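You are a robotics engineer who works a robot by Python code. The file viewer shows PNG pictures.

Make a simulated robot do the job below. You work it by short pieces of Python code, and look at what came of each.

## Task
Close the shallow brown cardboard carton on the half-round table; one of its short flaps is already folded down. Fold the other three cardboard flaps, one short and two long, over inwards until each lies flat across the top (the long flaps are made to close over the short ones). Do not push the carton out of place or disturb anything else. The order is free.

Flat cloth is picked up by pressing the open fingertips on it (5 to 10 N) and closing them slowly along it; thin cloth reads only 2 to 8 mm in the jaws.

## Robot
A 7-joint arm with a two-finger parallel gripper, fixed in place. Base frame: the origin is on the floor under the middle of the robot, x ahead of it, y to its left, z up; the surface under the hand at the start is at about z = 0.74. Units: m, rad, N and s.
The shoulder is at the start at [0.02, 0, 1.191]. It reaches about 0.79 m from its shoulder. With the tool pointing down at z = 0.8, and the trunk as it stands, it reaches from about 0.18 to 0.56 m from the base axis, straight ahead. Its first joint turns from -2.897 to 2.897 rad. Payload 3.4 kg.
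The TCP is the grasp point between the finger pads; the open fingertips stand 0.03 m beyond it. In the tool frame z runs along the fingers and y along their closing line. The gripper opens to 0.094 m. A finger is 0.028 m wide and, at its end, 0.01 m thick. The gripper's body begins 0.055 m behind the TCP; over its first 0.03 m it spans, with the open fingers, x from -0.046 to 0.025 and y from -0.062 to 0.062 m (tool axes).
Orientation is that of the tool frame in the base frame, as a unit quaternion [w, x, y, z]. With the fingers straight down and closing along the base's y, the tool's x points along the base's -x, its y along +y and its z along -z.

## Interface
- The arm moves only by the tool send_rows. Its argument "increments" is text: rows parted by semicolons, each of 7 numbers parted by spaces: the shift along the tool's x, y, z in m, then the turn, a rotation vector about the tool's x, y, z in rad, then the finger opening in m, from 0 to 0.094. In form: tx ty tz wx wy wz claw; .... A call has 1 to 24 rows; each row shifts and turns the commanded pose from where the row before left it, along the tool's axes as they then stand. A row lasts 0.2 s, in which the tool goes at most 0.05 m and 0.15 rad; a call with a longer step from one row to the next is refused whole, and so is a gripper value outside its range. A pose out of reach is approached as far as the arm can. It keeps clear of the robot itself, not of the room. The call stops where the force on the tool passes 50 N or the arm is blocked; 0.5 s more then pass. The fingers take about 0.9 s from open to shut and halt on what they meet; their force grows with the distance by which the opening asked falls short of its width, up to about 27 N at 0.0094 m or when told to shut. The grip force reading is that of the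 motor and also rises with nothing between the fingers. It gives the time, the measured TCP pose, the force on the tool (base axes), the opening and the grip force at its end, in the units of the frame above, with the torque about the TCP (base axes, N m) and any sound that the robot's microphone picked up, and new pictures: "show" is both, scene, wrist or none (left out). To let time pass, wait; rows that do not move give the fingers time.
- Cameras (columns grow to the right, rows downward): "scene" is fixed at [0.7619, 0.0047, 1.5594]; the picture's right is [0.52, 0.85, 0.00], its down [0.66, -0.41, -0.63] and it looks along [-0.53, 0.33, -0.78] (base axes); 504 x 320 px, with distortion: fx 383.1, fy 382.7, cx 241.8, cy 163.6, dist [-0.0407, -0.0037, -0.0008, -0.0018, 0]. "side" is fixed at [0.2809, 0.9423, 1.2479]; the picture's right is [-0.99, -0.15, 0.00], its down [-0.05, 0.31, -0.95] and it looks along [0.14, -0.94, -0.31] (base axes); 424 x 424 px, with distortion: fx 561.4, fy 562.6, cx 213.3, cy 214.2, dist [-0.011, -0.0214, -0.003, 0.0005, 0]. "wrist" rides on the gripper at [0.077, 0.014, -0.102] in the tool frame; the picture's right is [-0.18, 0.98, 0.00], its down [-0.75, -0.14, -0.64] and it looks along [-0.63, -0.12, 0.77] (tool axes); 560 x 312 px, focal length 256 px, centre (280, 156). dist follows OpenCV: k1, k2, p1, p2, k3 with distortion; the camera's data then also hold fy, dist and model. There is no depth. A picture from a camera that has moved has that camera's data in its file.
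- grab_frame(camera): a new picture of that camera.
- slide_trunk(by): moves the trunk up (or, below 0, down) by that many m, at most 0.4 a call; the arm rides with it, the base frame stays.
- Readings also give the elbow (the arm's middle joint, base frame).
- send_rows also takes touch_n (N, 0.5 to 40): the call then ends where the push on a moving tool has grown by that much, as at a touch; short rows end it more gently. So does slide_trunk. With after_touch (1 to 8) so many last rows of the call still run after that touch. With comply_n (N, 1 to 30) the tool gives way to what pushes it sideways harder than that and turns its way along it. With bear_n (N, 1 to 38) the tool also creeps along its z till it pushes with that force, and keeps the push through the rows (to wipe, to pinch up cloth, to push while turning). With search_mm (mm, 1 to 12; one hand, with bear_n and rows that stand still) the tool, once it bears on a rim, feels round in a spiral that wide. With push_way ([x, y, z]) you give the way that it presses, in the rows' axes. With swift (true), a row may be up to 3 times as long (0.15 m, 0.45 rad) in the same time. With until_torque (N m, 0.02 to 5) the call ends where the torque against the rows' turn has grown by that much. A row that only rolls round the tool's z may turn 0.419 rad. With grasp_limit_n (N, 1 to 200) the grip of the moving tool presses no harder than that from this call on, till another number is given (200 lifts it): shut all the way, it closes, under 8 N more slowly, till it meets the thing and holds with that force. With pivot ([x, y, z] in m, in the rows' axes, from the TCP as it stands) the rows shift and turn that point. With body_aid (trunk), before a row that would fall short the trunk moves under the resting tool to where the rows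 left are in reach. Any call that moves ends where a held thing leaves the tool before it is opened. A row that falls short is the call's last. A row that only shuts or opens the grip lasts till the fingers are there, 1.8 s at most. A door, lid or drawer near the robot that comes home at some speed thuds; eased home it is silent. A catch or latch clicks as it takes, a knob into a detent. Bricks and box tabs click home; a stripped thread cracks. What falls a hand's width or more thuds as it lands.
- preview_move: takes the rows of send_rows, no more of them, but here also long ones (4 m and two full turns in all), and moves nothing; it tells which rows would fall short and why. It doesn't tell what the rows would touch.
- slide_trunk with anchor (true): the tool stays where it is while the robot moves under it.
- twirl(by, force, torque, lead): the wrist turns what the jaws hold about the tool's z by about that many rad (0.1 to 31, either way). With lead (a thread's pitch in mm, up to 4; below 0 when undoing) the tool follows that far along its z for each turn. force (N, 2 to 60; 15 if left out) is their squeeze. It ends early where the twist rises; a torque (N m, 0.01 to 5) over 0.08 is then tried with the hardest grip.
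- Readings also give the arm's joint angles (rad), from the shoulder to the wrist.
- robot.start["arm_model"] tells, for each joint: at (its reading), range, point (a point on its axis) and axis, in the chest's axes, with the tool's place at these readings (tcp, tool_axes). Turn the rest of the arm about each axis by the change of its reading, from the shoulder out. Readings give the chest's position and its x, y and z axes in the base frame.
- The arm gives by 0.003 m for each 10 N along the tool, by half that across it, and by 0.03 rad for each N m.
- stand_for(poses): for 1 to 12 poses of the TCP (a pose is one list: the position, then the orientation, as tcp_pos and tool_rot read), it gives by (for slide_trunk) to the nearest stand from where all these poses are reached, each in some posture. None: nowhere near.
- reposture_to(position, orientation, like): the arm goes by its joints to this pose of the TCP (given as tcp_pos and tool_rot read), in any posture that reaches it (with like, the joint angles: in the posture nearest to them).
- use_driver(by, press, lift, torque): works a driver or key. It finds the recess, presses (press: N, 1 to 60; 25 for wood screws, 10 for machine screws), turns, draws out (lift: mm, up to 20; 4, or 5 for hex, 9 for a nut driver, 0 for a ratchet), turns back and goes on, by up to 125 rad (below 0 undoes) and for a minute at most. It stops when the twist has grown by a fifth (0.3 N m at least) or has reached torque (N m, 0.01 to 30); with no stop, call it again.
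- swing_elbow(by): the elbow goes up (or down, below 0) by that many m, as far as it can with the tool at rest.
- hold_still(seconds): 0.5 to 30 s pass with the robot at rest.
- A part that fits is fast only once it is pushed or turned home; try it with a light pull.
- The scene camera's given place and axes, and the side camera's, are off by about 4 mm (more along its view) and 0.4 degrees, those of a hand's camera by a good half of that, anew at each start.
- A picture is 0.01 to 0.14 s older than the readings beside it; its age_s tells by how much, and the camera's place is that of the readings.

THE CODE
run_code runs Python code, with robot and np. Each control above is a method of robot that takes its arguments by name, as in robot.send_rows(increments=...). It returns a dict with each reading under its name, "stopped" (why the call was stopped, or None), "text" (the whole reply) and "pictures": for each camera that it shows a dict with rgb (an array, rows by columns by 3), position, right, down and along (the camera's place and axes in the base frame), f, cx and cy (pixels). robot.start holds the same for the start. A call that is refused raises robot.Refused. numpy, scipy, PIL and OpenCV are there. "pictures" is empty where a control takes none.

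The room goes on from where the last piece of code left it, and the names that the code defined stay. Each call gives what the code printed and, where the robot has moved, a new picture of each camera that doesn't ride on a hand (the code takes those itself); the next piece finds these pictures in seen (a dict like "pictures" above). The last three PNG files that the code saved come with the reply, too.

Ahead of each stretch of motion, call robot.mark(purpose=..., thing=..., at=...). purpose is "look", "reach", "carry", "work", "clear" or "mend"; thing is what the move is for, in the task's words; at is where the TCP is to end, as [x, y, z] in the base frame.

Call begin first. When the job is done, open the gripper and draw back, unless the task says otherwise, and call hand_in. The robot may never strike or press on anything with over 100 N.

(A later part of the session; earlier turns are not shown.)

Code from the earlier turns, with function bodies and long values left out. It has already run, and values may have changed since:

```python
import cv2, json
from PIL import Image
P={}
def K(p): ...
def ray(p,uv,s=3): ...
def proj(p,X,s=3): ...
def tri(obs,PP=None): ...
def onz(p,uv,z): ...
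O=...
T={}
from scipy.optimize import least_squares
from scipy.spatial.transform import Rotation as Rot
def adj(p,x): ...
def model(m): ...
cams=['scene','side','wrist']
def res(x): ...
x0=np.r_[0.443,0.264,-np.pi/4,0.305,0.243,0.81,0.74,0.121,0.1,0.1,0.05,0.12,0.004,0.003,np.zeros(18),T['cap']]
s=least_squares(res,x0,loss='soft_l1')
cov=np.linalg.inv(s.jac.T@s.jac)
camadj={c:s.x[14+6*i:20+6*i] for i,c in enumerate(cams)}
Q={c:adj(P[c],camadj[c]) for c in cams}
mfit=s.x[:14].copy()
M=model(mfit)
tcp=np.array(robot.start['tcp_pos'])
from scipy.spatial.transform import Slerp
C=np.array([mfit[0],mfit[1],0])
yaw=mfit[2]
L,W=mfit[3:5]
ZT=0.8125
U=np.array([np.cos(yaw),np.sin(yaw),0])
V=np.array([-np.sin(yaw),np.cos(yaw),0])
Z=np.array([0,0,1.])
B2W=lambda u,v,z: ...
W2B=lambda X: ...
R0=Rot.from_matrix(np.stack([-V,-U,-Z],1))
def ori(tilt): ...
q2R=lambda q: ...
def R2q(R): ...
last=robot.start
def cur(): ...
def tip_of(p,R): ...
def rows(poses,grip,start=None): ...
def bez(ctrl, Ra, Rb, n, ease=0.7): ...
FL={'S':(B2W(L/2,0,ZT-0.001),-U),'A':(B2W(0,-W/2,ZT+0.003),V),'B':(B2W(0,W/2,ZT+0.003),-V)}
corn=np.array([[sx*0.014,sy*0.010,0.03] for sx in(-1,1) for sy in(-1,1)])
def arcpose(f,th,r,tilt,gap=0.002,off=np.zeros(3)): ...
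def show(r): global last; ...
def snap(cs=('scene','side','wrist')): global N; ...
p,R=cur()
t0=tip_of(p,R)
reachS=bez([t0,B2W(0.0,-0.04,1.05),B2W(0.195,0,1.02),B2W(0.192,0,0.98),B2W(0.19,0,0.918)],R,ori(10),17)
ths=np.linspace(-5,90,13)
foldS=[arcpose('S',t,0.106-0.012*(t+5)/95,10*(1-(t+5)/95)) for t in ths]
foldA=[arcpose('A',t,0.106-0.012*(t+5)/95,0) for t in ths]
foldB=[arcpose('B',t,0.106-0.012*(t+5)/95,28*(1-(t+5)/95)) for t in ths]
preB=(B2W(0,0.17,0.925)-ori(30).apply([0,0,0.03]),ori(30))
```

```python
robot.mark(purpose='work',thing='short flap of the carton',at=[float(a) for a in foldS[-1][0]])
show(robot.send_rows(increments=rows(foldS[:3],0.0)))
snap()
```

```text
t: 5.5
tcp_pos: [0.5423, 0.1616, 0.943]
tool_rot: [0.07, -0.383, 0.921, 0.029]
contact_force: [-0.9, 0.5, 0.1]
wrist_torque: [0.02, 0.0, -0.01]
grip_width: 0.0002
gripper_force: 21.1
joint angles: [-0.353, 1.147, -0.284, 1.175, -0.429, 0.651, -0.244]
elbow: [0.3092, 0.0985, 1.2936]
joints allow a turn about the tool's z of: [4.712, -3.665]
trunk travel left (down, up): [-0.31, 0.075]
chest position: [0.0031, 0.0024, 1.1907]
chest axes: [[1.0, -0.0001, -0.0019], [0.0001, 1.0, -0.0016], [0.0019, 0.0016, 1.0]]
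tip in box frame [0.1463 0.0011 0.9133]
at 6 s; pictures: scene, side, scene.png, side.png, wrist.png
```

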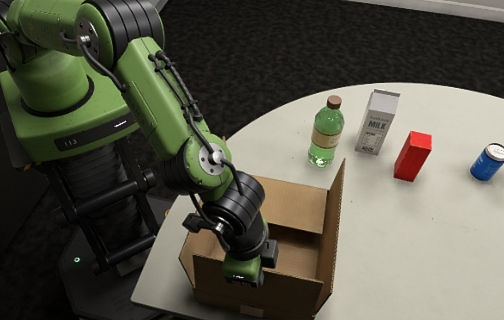

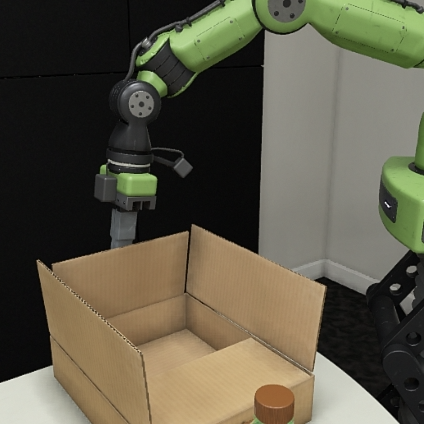

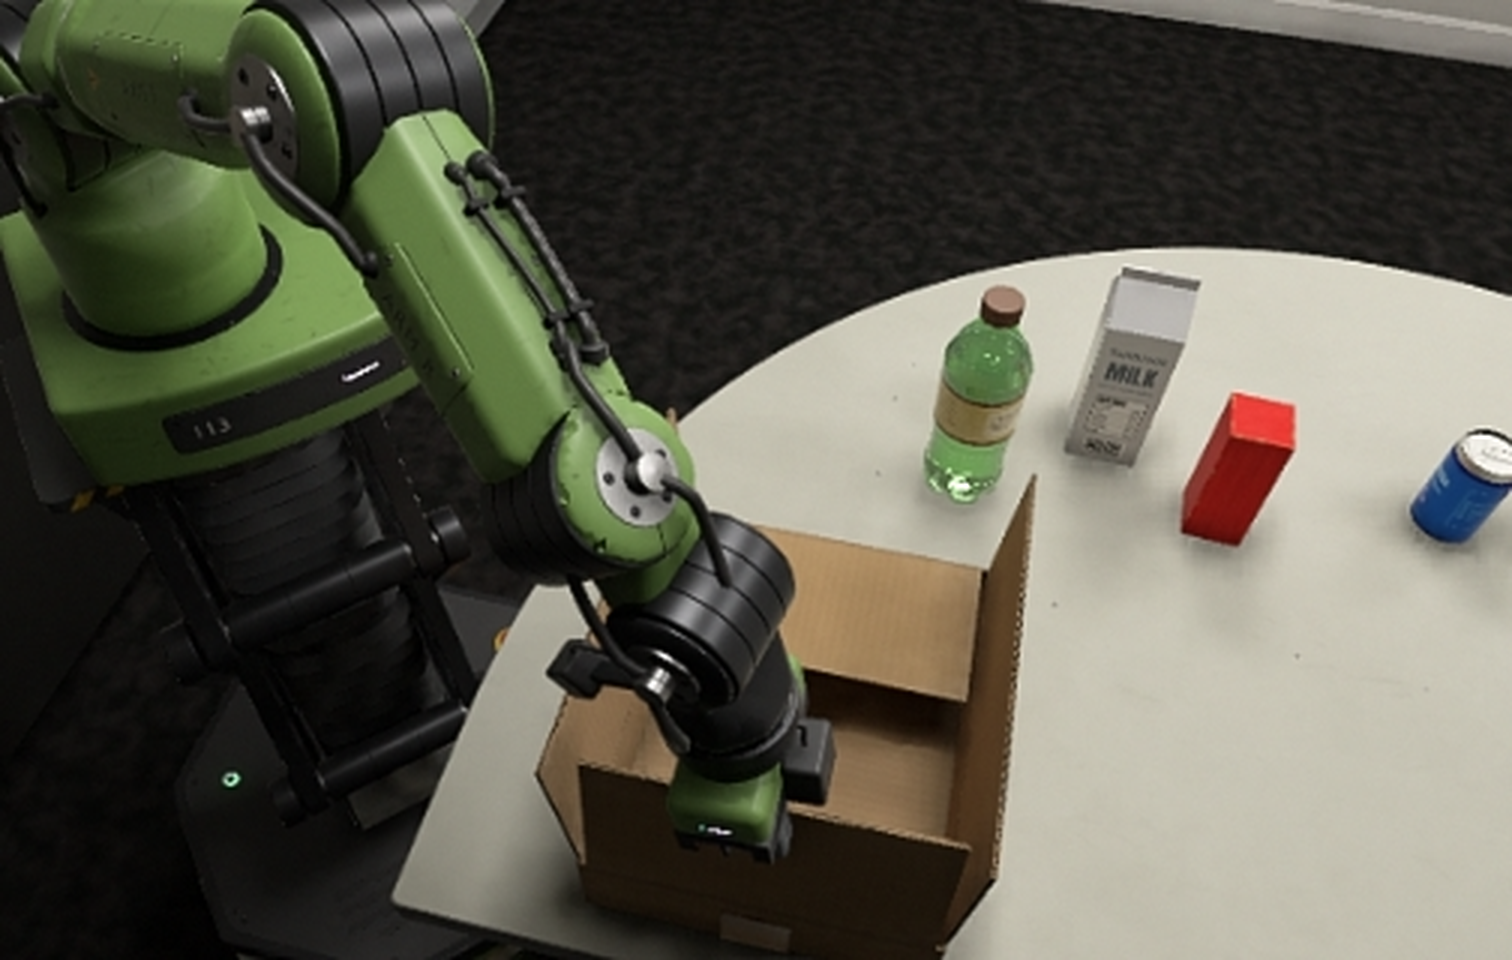

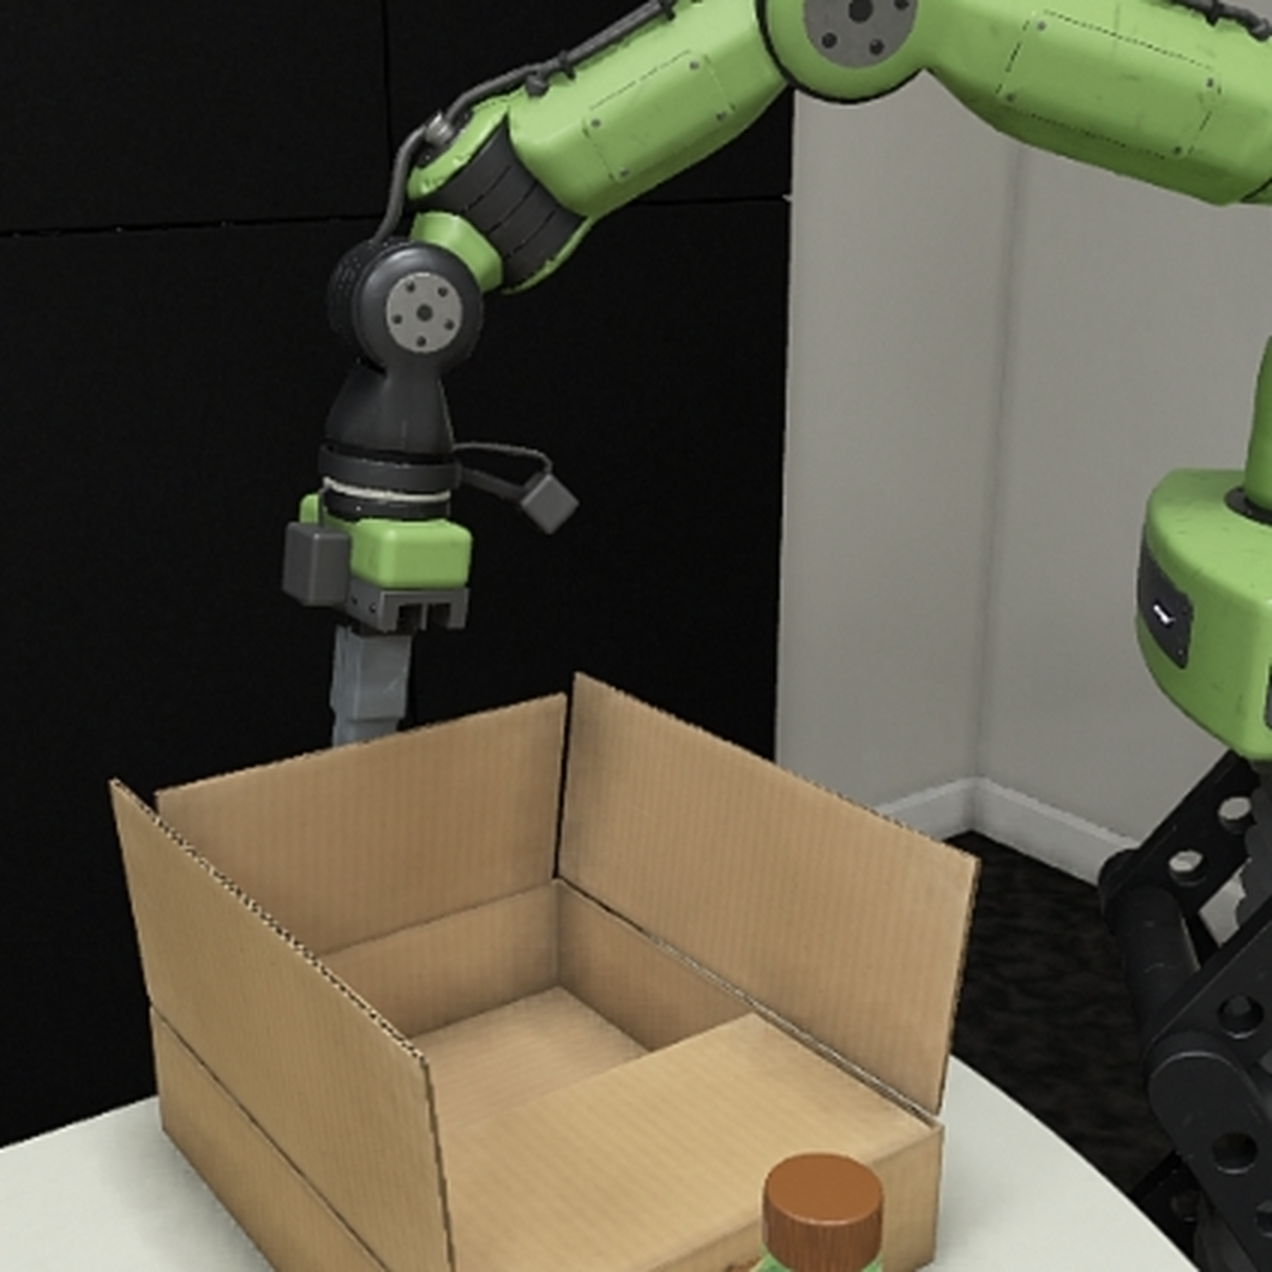

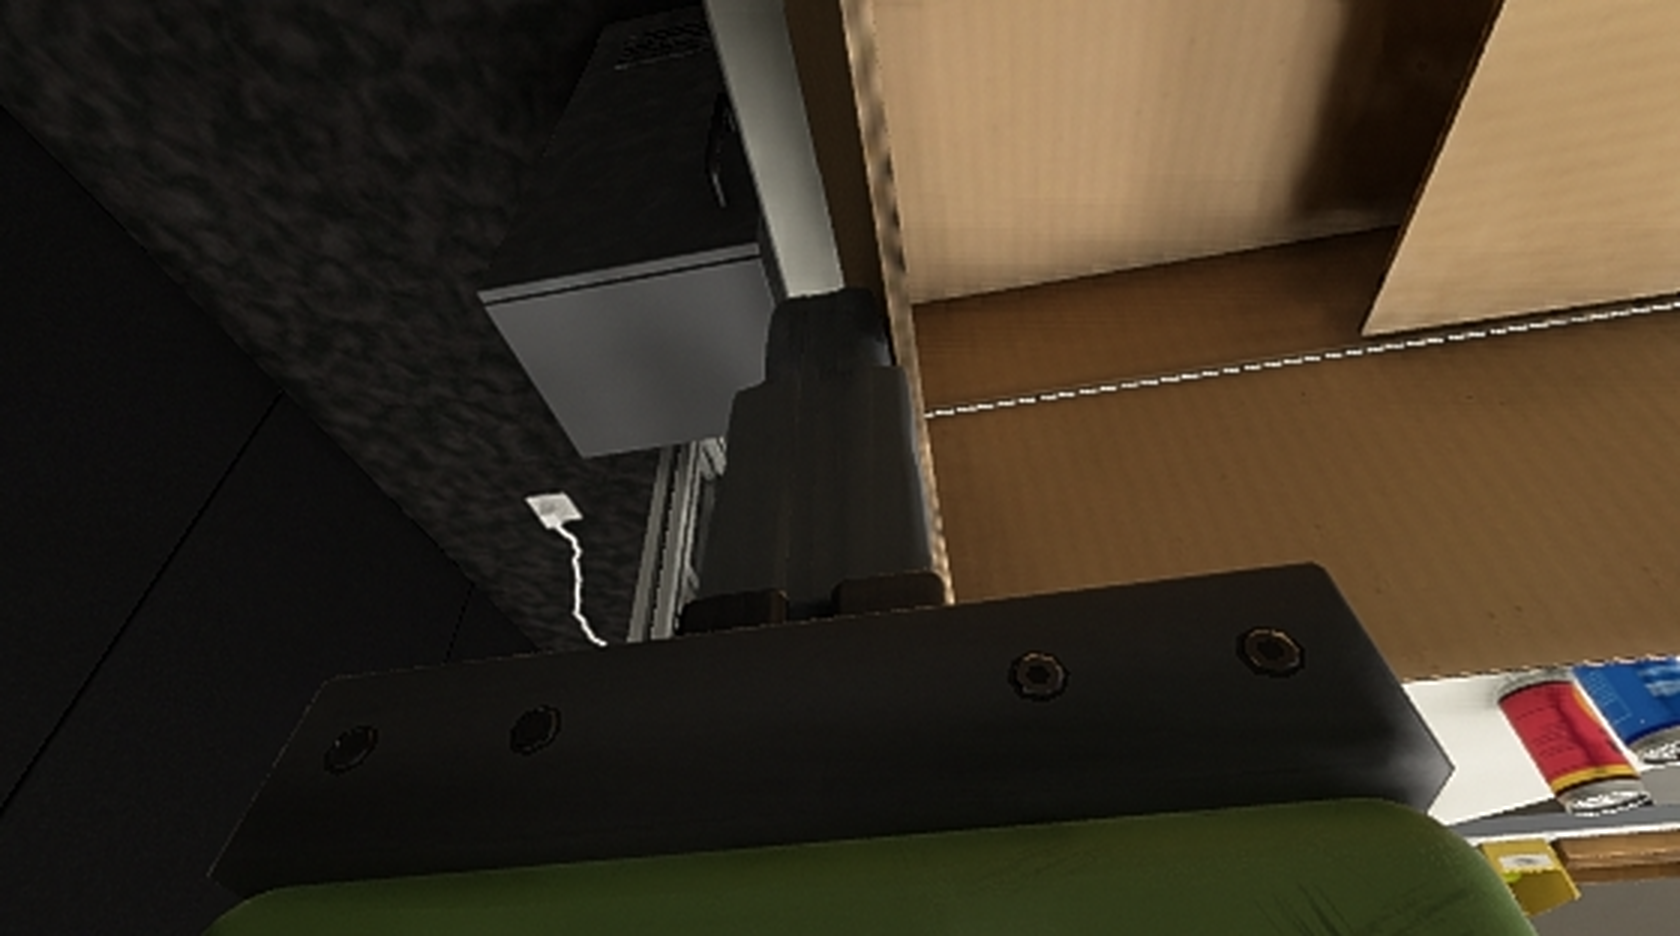

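```python
show(robot.send_rows(increments=rows(foldS[3:],0.0)))
snap()
```

```text
t: 8.0
tcp_pos: [0.4871, 0.2198, 0.8446]
tool_rot: [0.001, -0.382, 0.924, -0.002]
contact_force: [-0.3, -0.7, 0.1]
wrist_torque: [-0.01, 0.03, 0.0]
grip_width: 0.0002
gripper_force: 21.1
joint angles: [-0.51, 1.368, -0.236, 1.073, -0.295, 0.681, -0.133]
elbow: [0.3049, 0.1522, 1.2213]
joints allow a turn about the tool's z of: [4.538, -3.84]
trunk travel left (down, up): [-0.31, 0.075]
chest position: [0.0031, 0.0025, 1.1908]
chest axes: [[1.0, 0.0, -0.0019], [0.0, 1.0, -0.0017], [0.0019, 0.0017, 1.0]]
tip in box frame [ 0.0663 -0.0013  0.8146]
at 8 s; pictures: scene, side, scene.png, side.png, wrist.png
```

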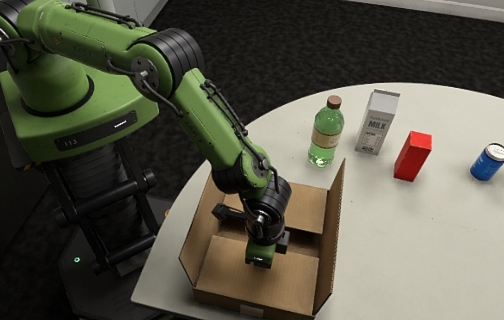

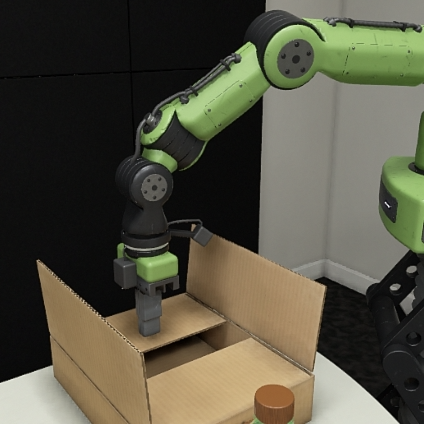

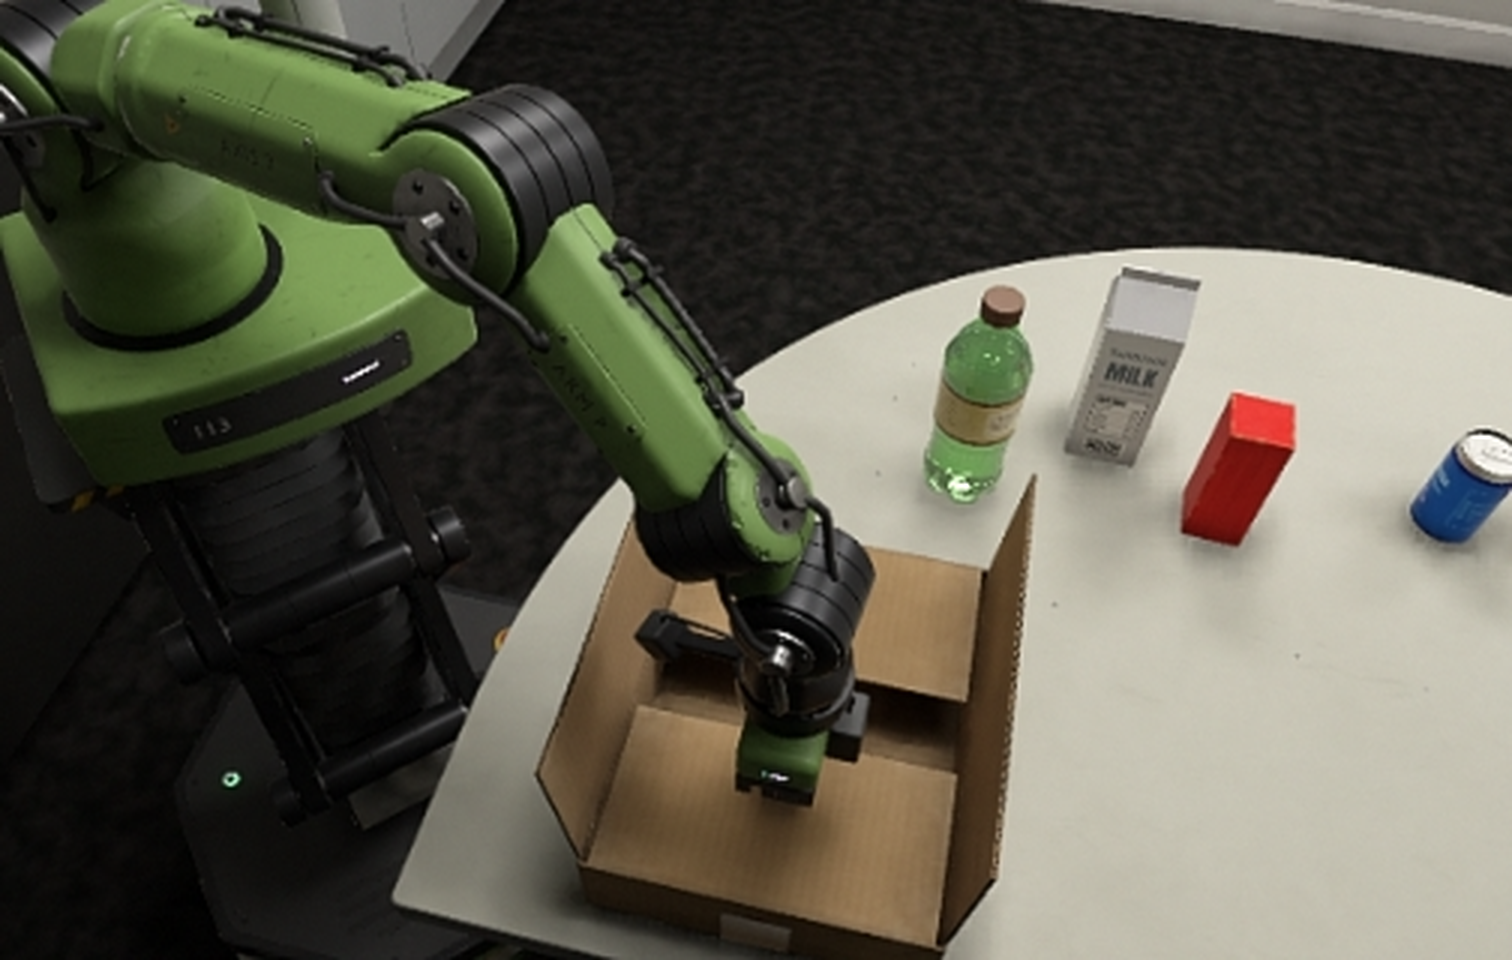

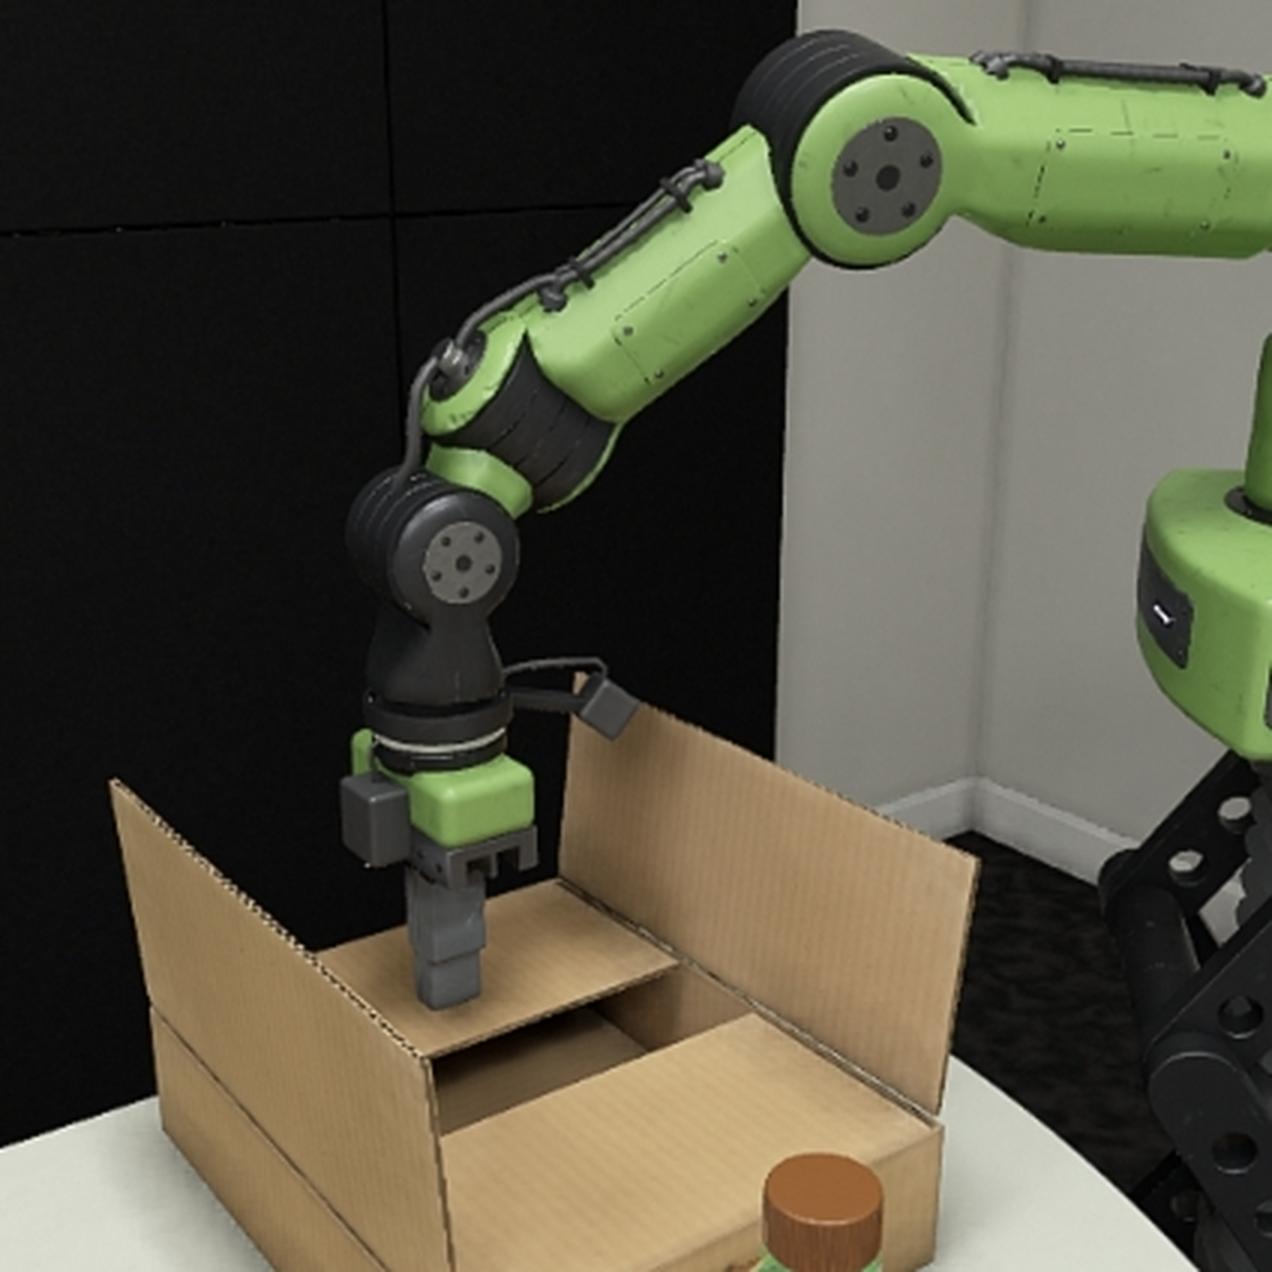

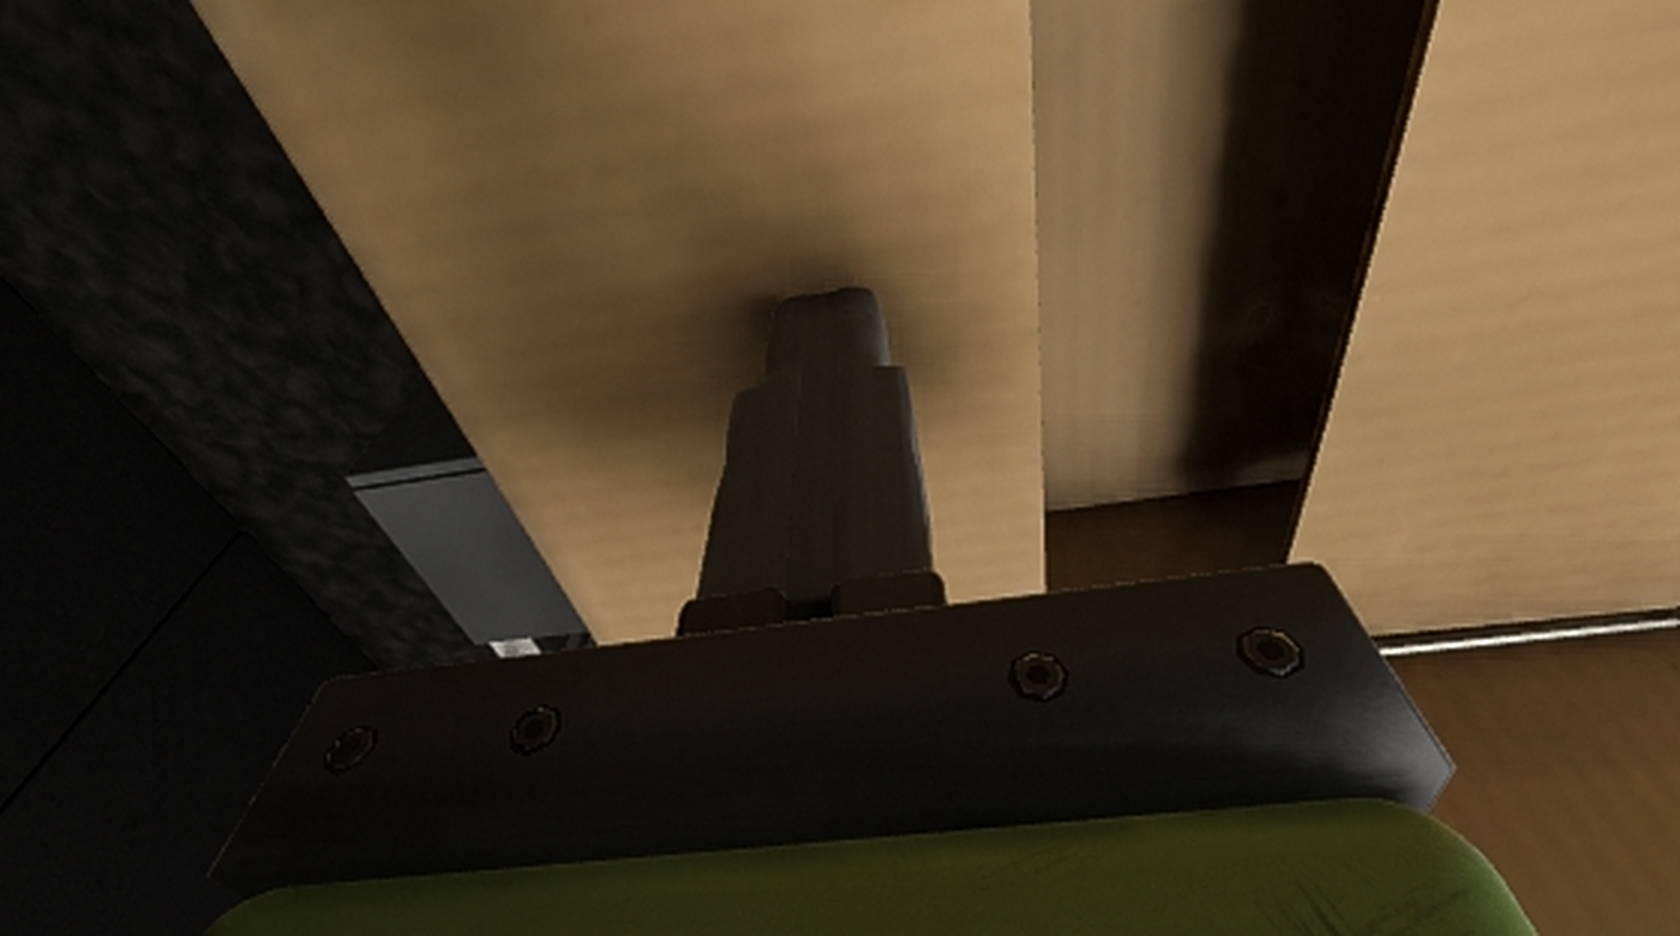

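```python
X,e=tri(dict(side=(679,962),scene=(640,706)),N);print(W2B(X),e)
X,e=tri(O['N_tip_A'],N);print(W2B(X),e)
for k in ['A_tip_n','A_tip_s','B_tip_n','B_tip_s']: print(k,W2B(M[k]))
p,R=cur();t0=tip_of(p,R)
reachA=bez([t0,B2W(0.064,0.0,0.96),B2W(0.04,-0.06,1.02),B2W(0.0,-0.18,1.01),B2W(0.0,-0.172,0.98),B2W(0,-0.168,0.922)],R,ori(0),14)
for p_,R_ in reachA: print(W2B(tip_of(p_,R_)))
print(robot.preview_move(increments=rows(reachA+foldA[::2],0.0))['text'])
```

```text
[ 0.0299 -0.1159  0.8139] [0.0002, 0.0002]
[-0.0305 -0.1157  0.8125] [0.0003, 0.0003]
A_tip_n [-0.1507 -0.136   0.9369]
A_tip_s [ 0.1507 -0.136   0.9369]
B_tip_n [-0.1507  0.1312  0.9376]
B_tip_s [0.1507 0.1312 0.9376]
[ 0.066  -0.0014  0.8257]
[ 0.0654 -0.0021  0.8431]
[ 0.0641 -0.0044  0.8658]
[ 0.0616 -0.0098  0.8923]
[ 0.0574 -0.0198  0.9205]
[ 0.051  -0.0361  0.9478]
[ 0.0424 -0.0589  0.9707]
[ 0.0321 -0.0867  0.9862]
[ 0.0212 -0.1164  0.9928]
[ 0.0108 -0.1444  0.9888]
[ 0.0032 -0.1638  0.9723]
[ 0.0005 -0.1692  0.9505]
[ 0.     -0.1688  0.933 ]
[ 0.    -0.168  0.922]
every row is in reach
at 8 s; pictures: scene, side
```

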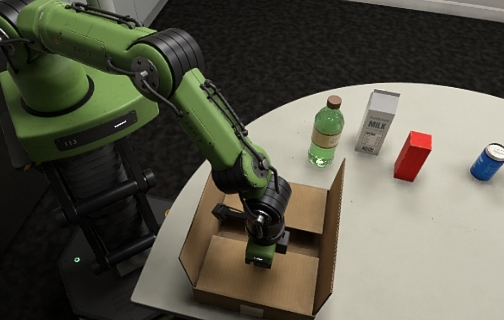

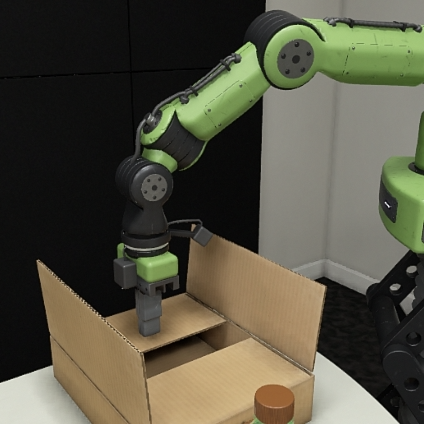

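```python
robot.mark(purpose='reach',thing='near long flap of the carton',at=[float(a) for a in reachA[-1][0]])
show(robot.send_rows(increments=rows(reachA,0.0)))
snap()
```

```text
t: 11.1
tcp_pos: [0.3213, 0.1474, 0.9524]
tool_rot: [-0.004, -0.382, 0.924, -0.001]
contact_force: [1.0, -0.1, -0.8]
wrist_torque: [0.0, -0.01, -0.02]
grip_width: 0.0002
gripper_force: 21.2
joint angles: [-0.716, 0.792, -0.419, 2.164, -0.3, 0.227, -0.302]
elbow: [0.2183, 0.1531, 1.3934]
joints allow a turn about the tool's z of: [3.316, -2.618]
trunk travel left (down, up): [-0.31, 0.075]
chest position: [0.0026, 0.0024, 1.1905]
chest axes: [[1.0, 0.0, -0.0015], [0.0, 1.0, -0.0016], [0.0015, 0.0016, 1.0]]
tip in box frame [ 0.0001 -0.1701  0.9224]
at 11 s; pictures: scene, side, scene.png, side.png, wrist.png
```

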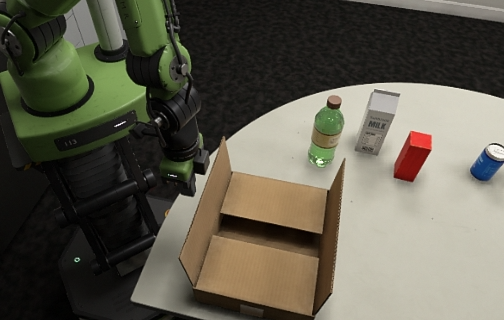

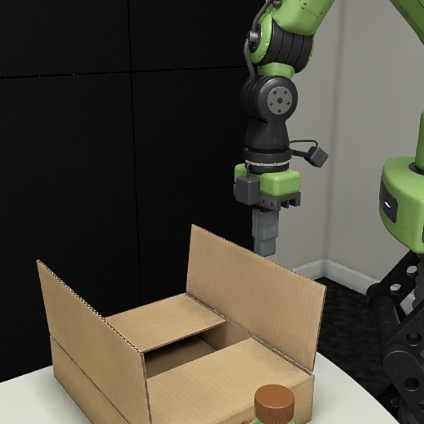

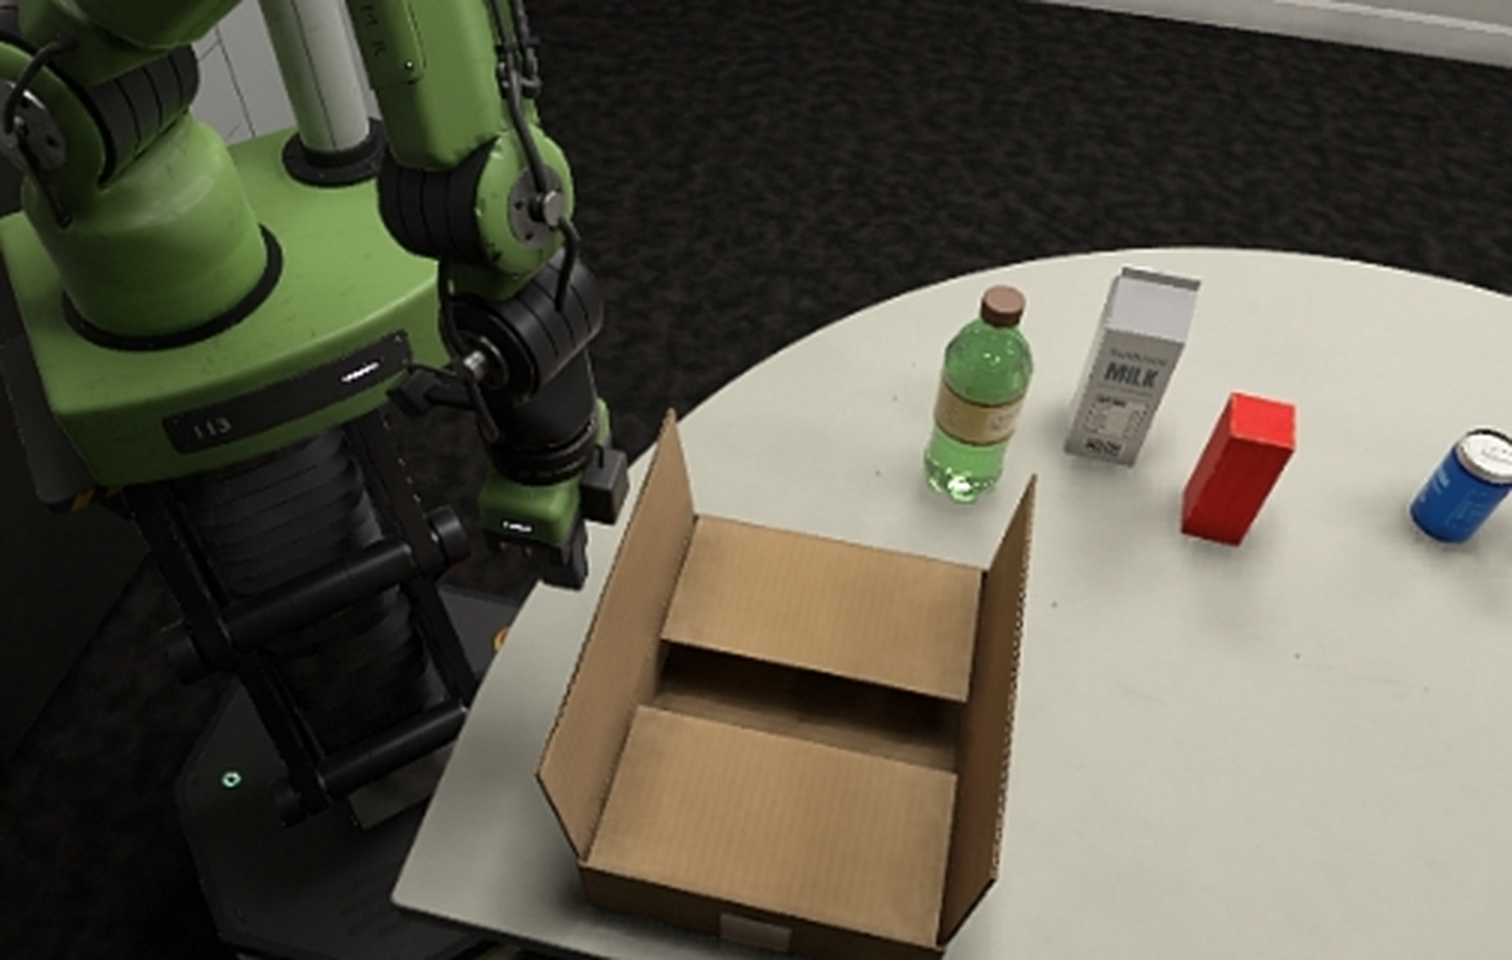

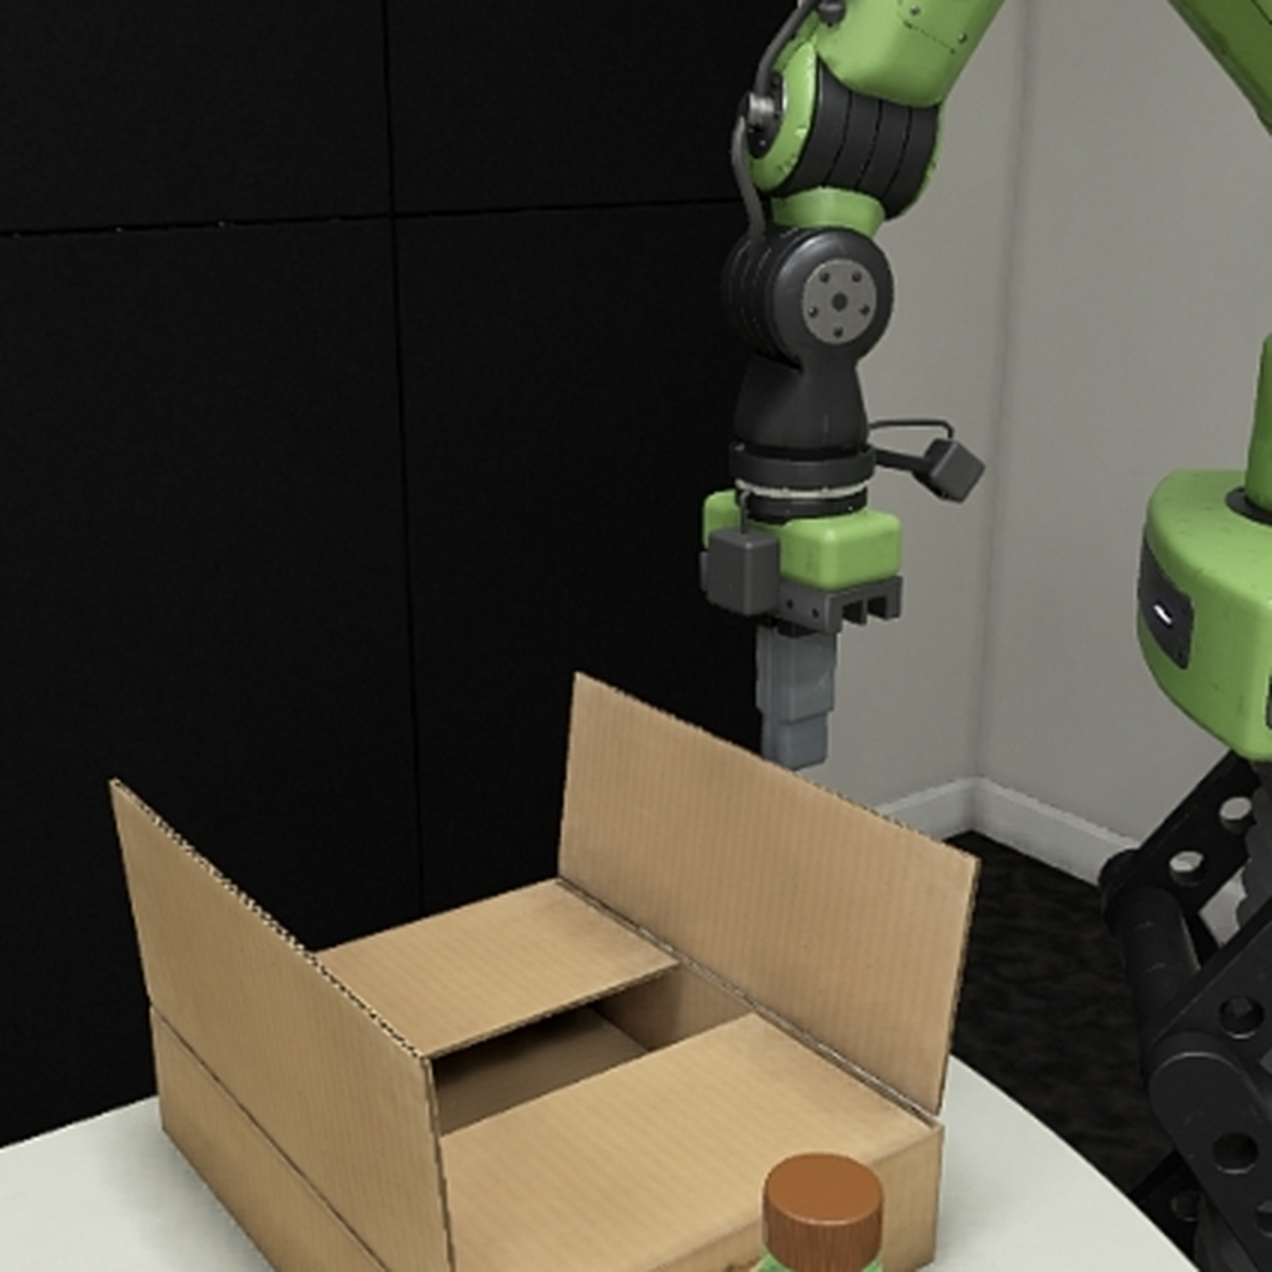

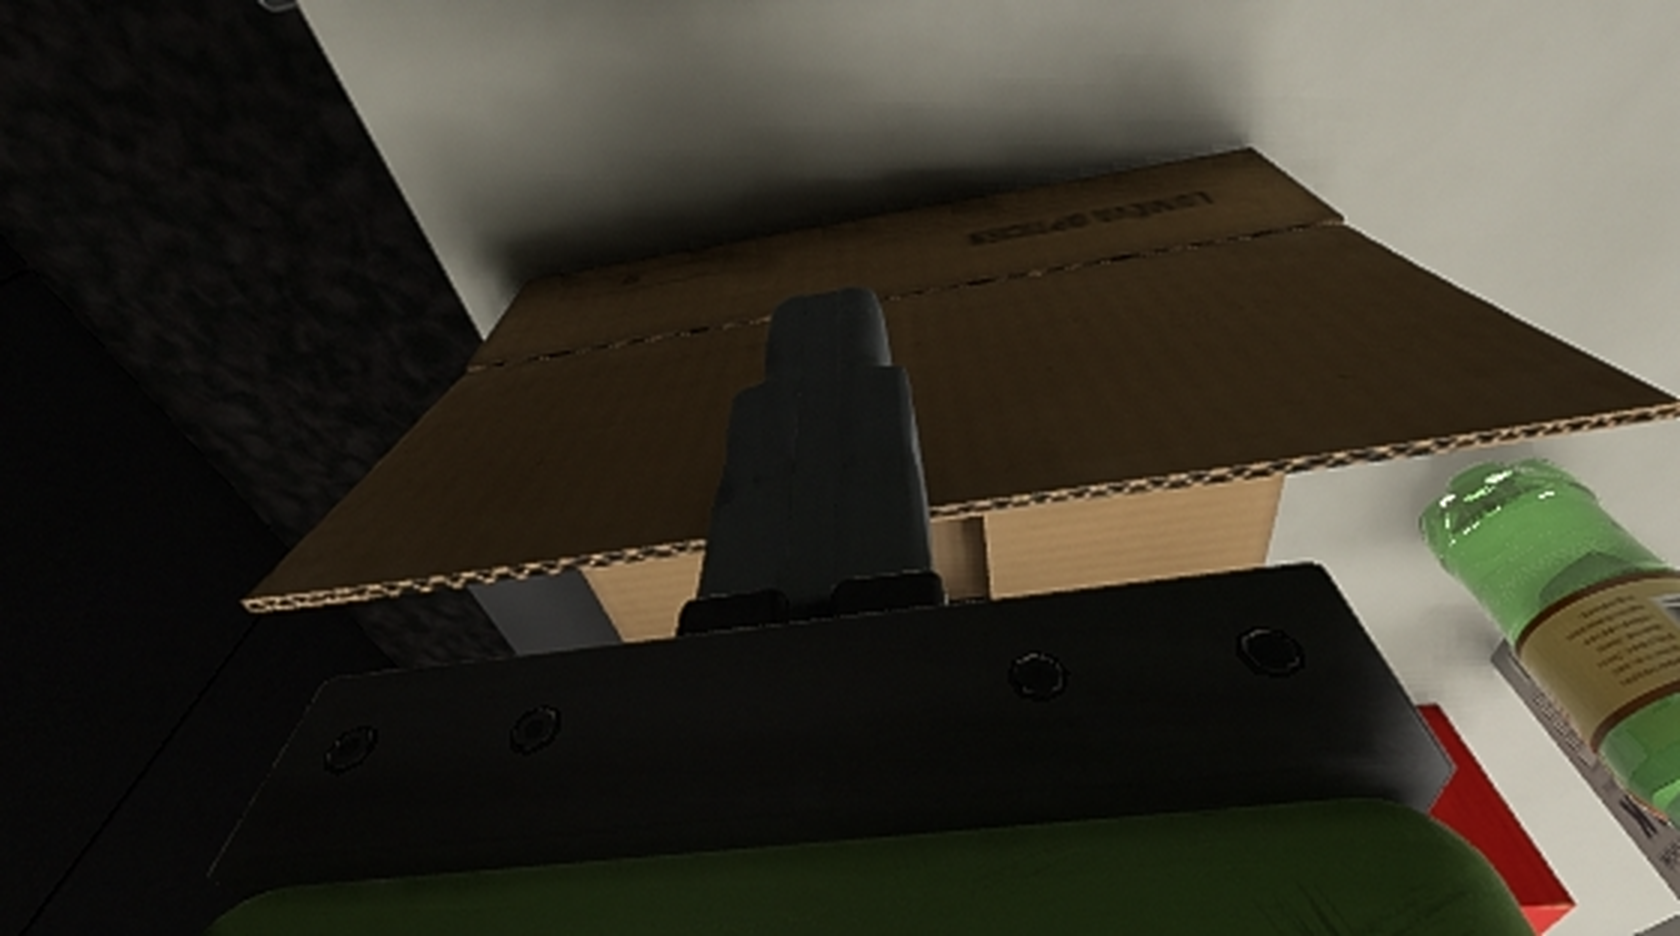

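```python
ths2=[-7,1,10,19,28,37,46,55,64,72,79,85,88.5,90]
foldA=[arcpose('A',t,0.106-0.010*(t+7)/97,0) for t in ths2]
print(W2B(tip_of(*foldA[-1])))
robot.mark(purpose='work',thing='near long flap of the carton',at=[float(a) for a in foldA[-1][0]])
show(robot.send_rows(increments=rows(foldA,0.0)))
snap()
```

```text
[ 0.     -0.0391  0.8175]
t: 14.2
tcp_pos: [0.4159, 0.241, 0.8487]
tool_rot: [0.001, -0.381, 0.925, 0.003]
contact_force: [0.6, -0.2, 0.1]
wrist_torque: [0.0, 0.03, 0.02]
grip_width: 0.0002
gripper_force: 21.8
joint angles: [-0.672, 1.241, -0.291, 1.445, -0.314, 0.443, -0.068]
elbow: [0.2721, 0.1937, 1.2624]
joints allow a turn about the tool's z of: [4.014, -3.491]
trunk travel left (down, up): [-0.31, 0.075]
chest position: [0.0022, 0.0013, 1.1906]
chest axes: [[1.0, 0.0, -0.0016], [0.0, 1.0, -0.0017], [0.0016, 0.0017, 1.0]]
heard: thud
tip in box frame [ 0.0007 -0.0366  0.8187]
at 14 s; pictures: scene, side, scene.png, side.png, wrist.png
```

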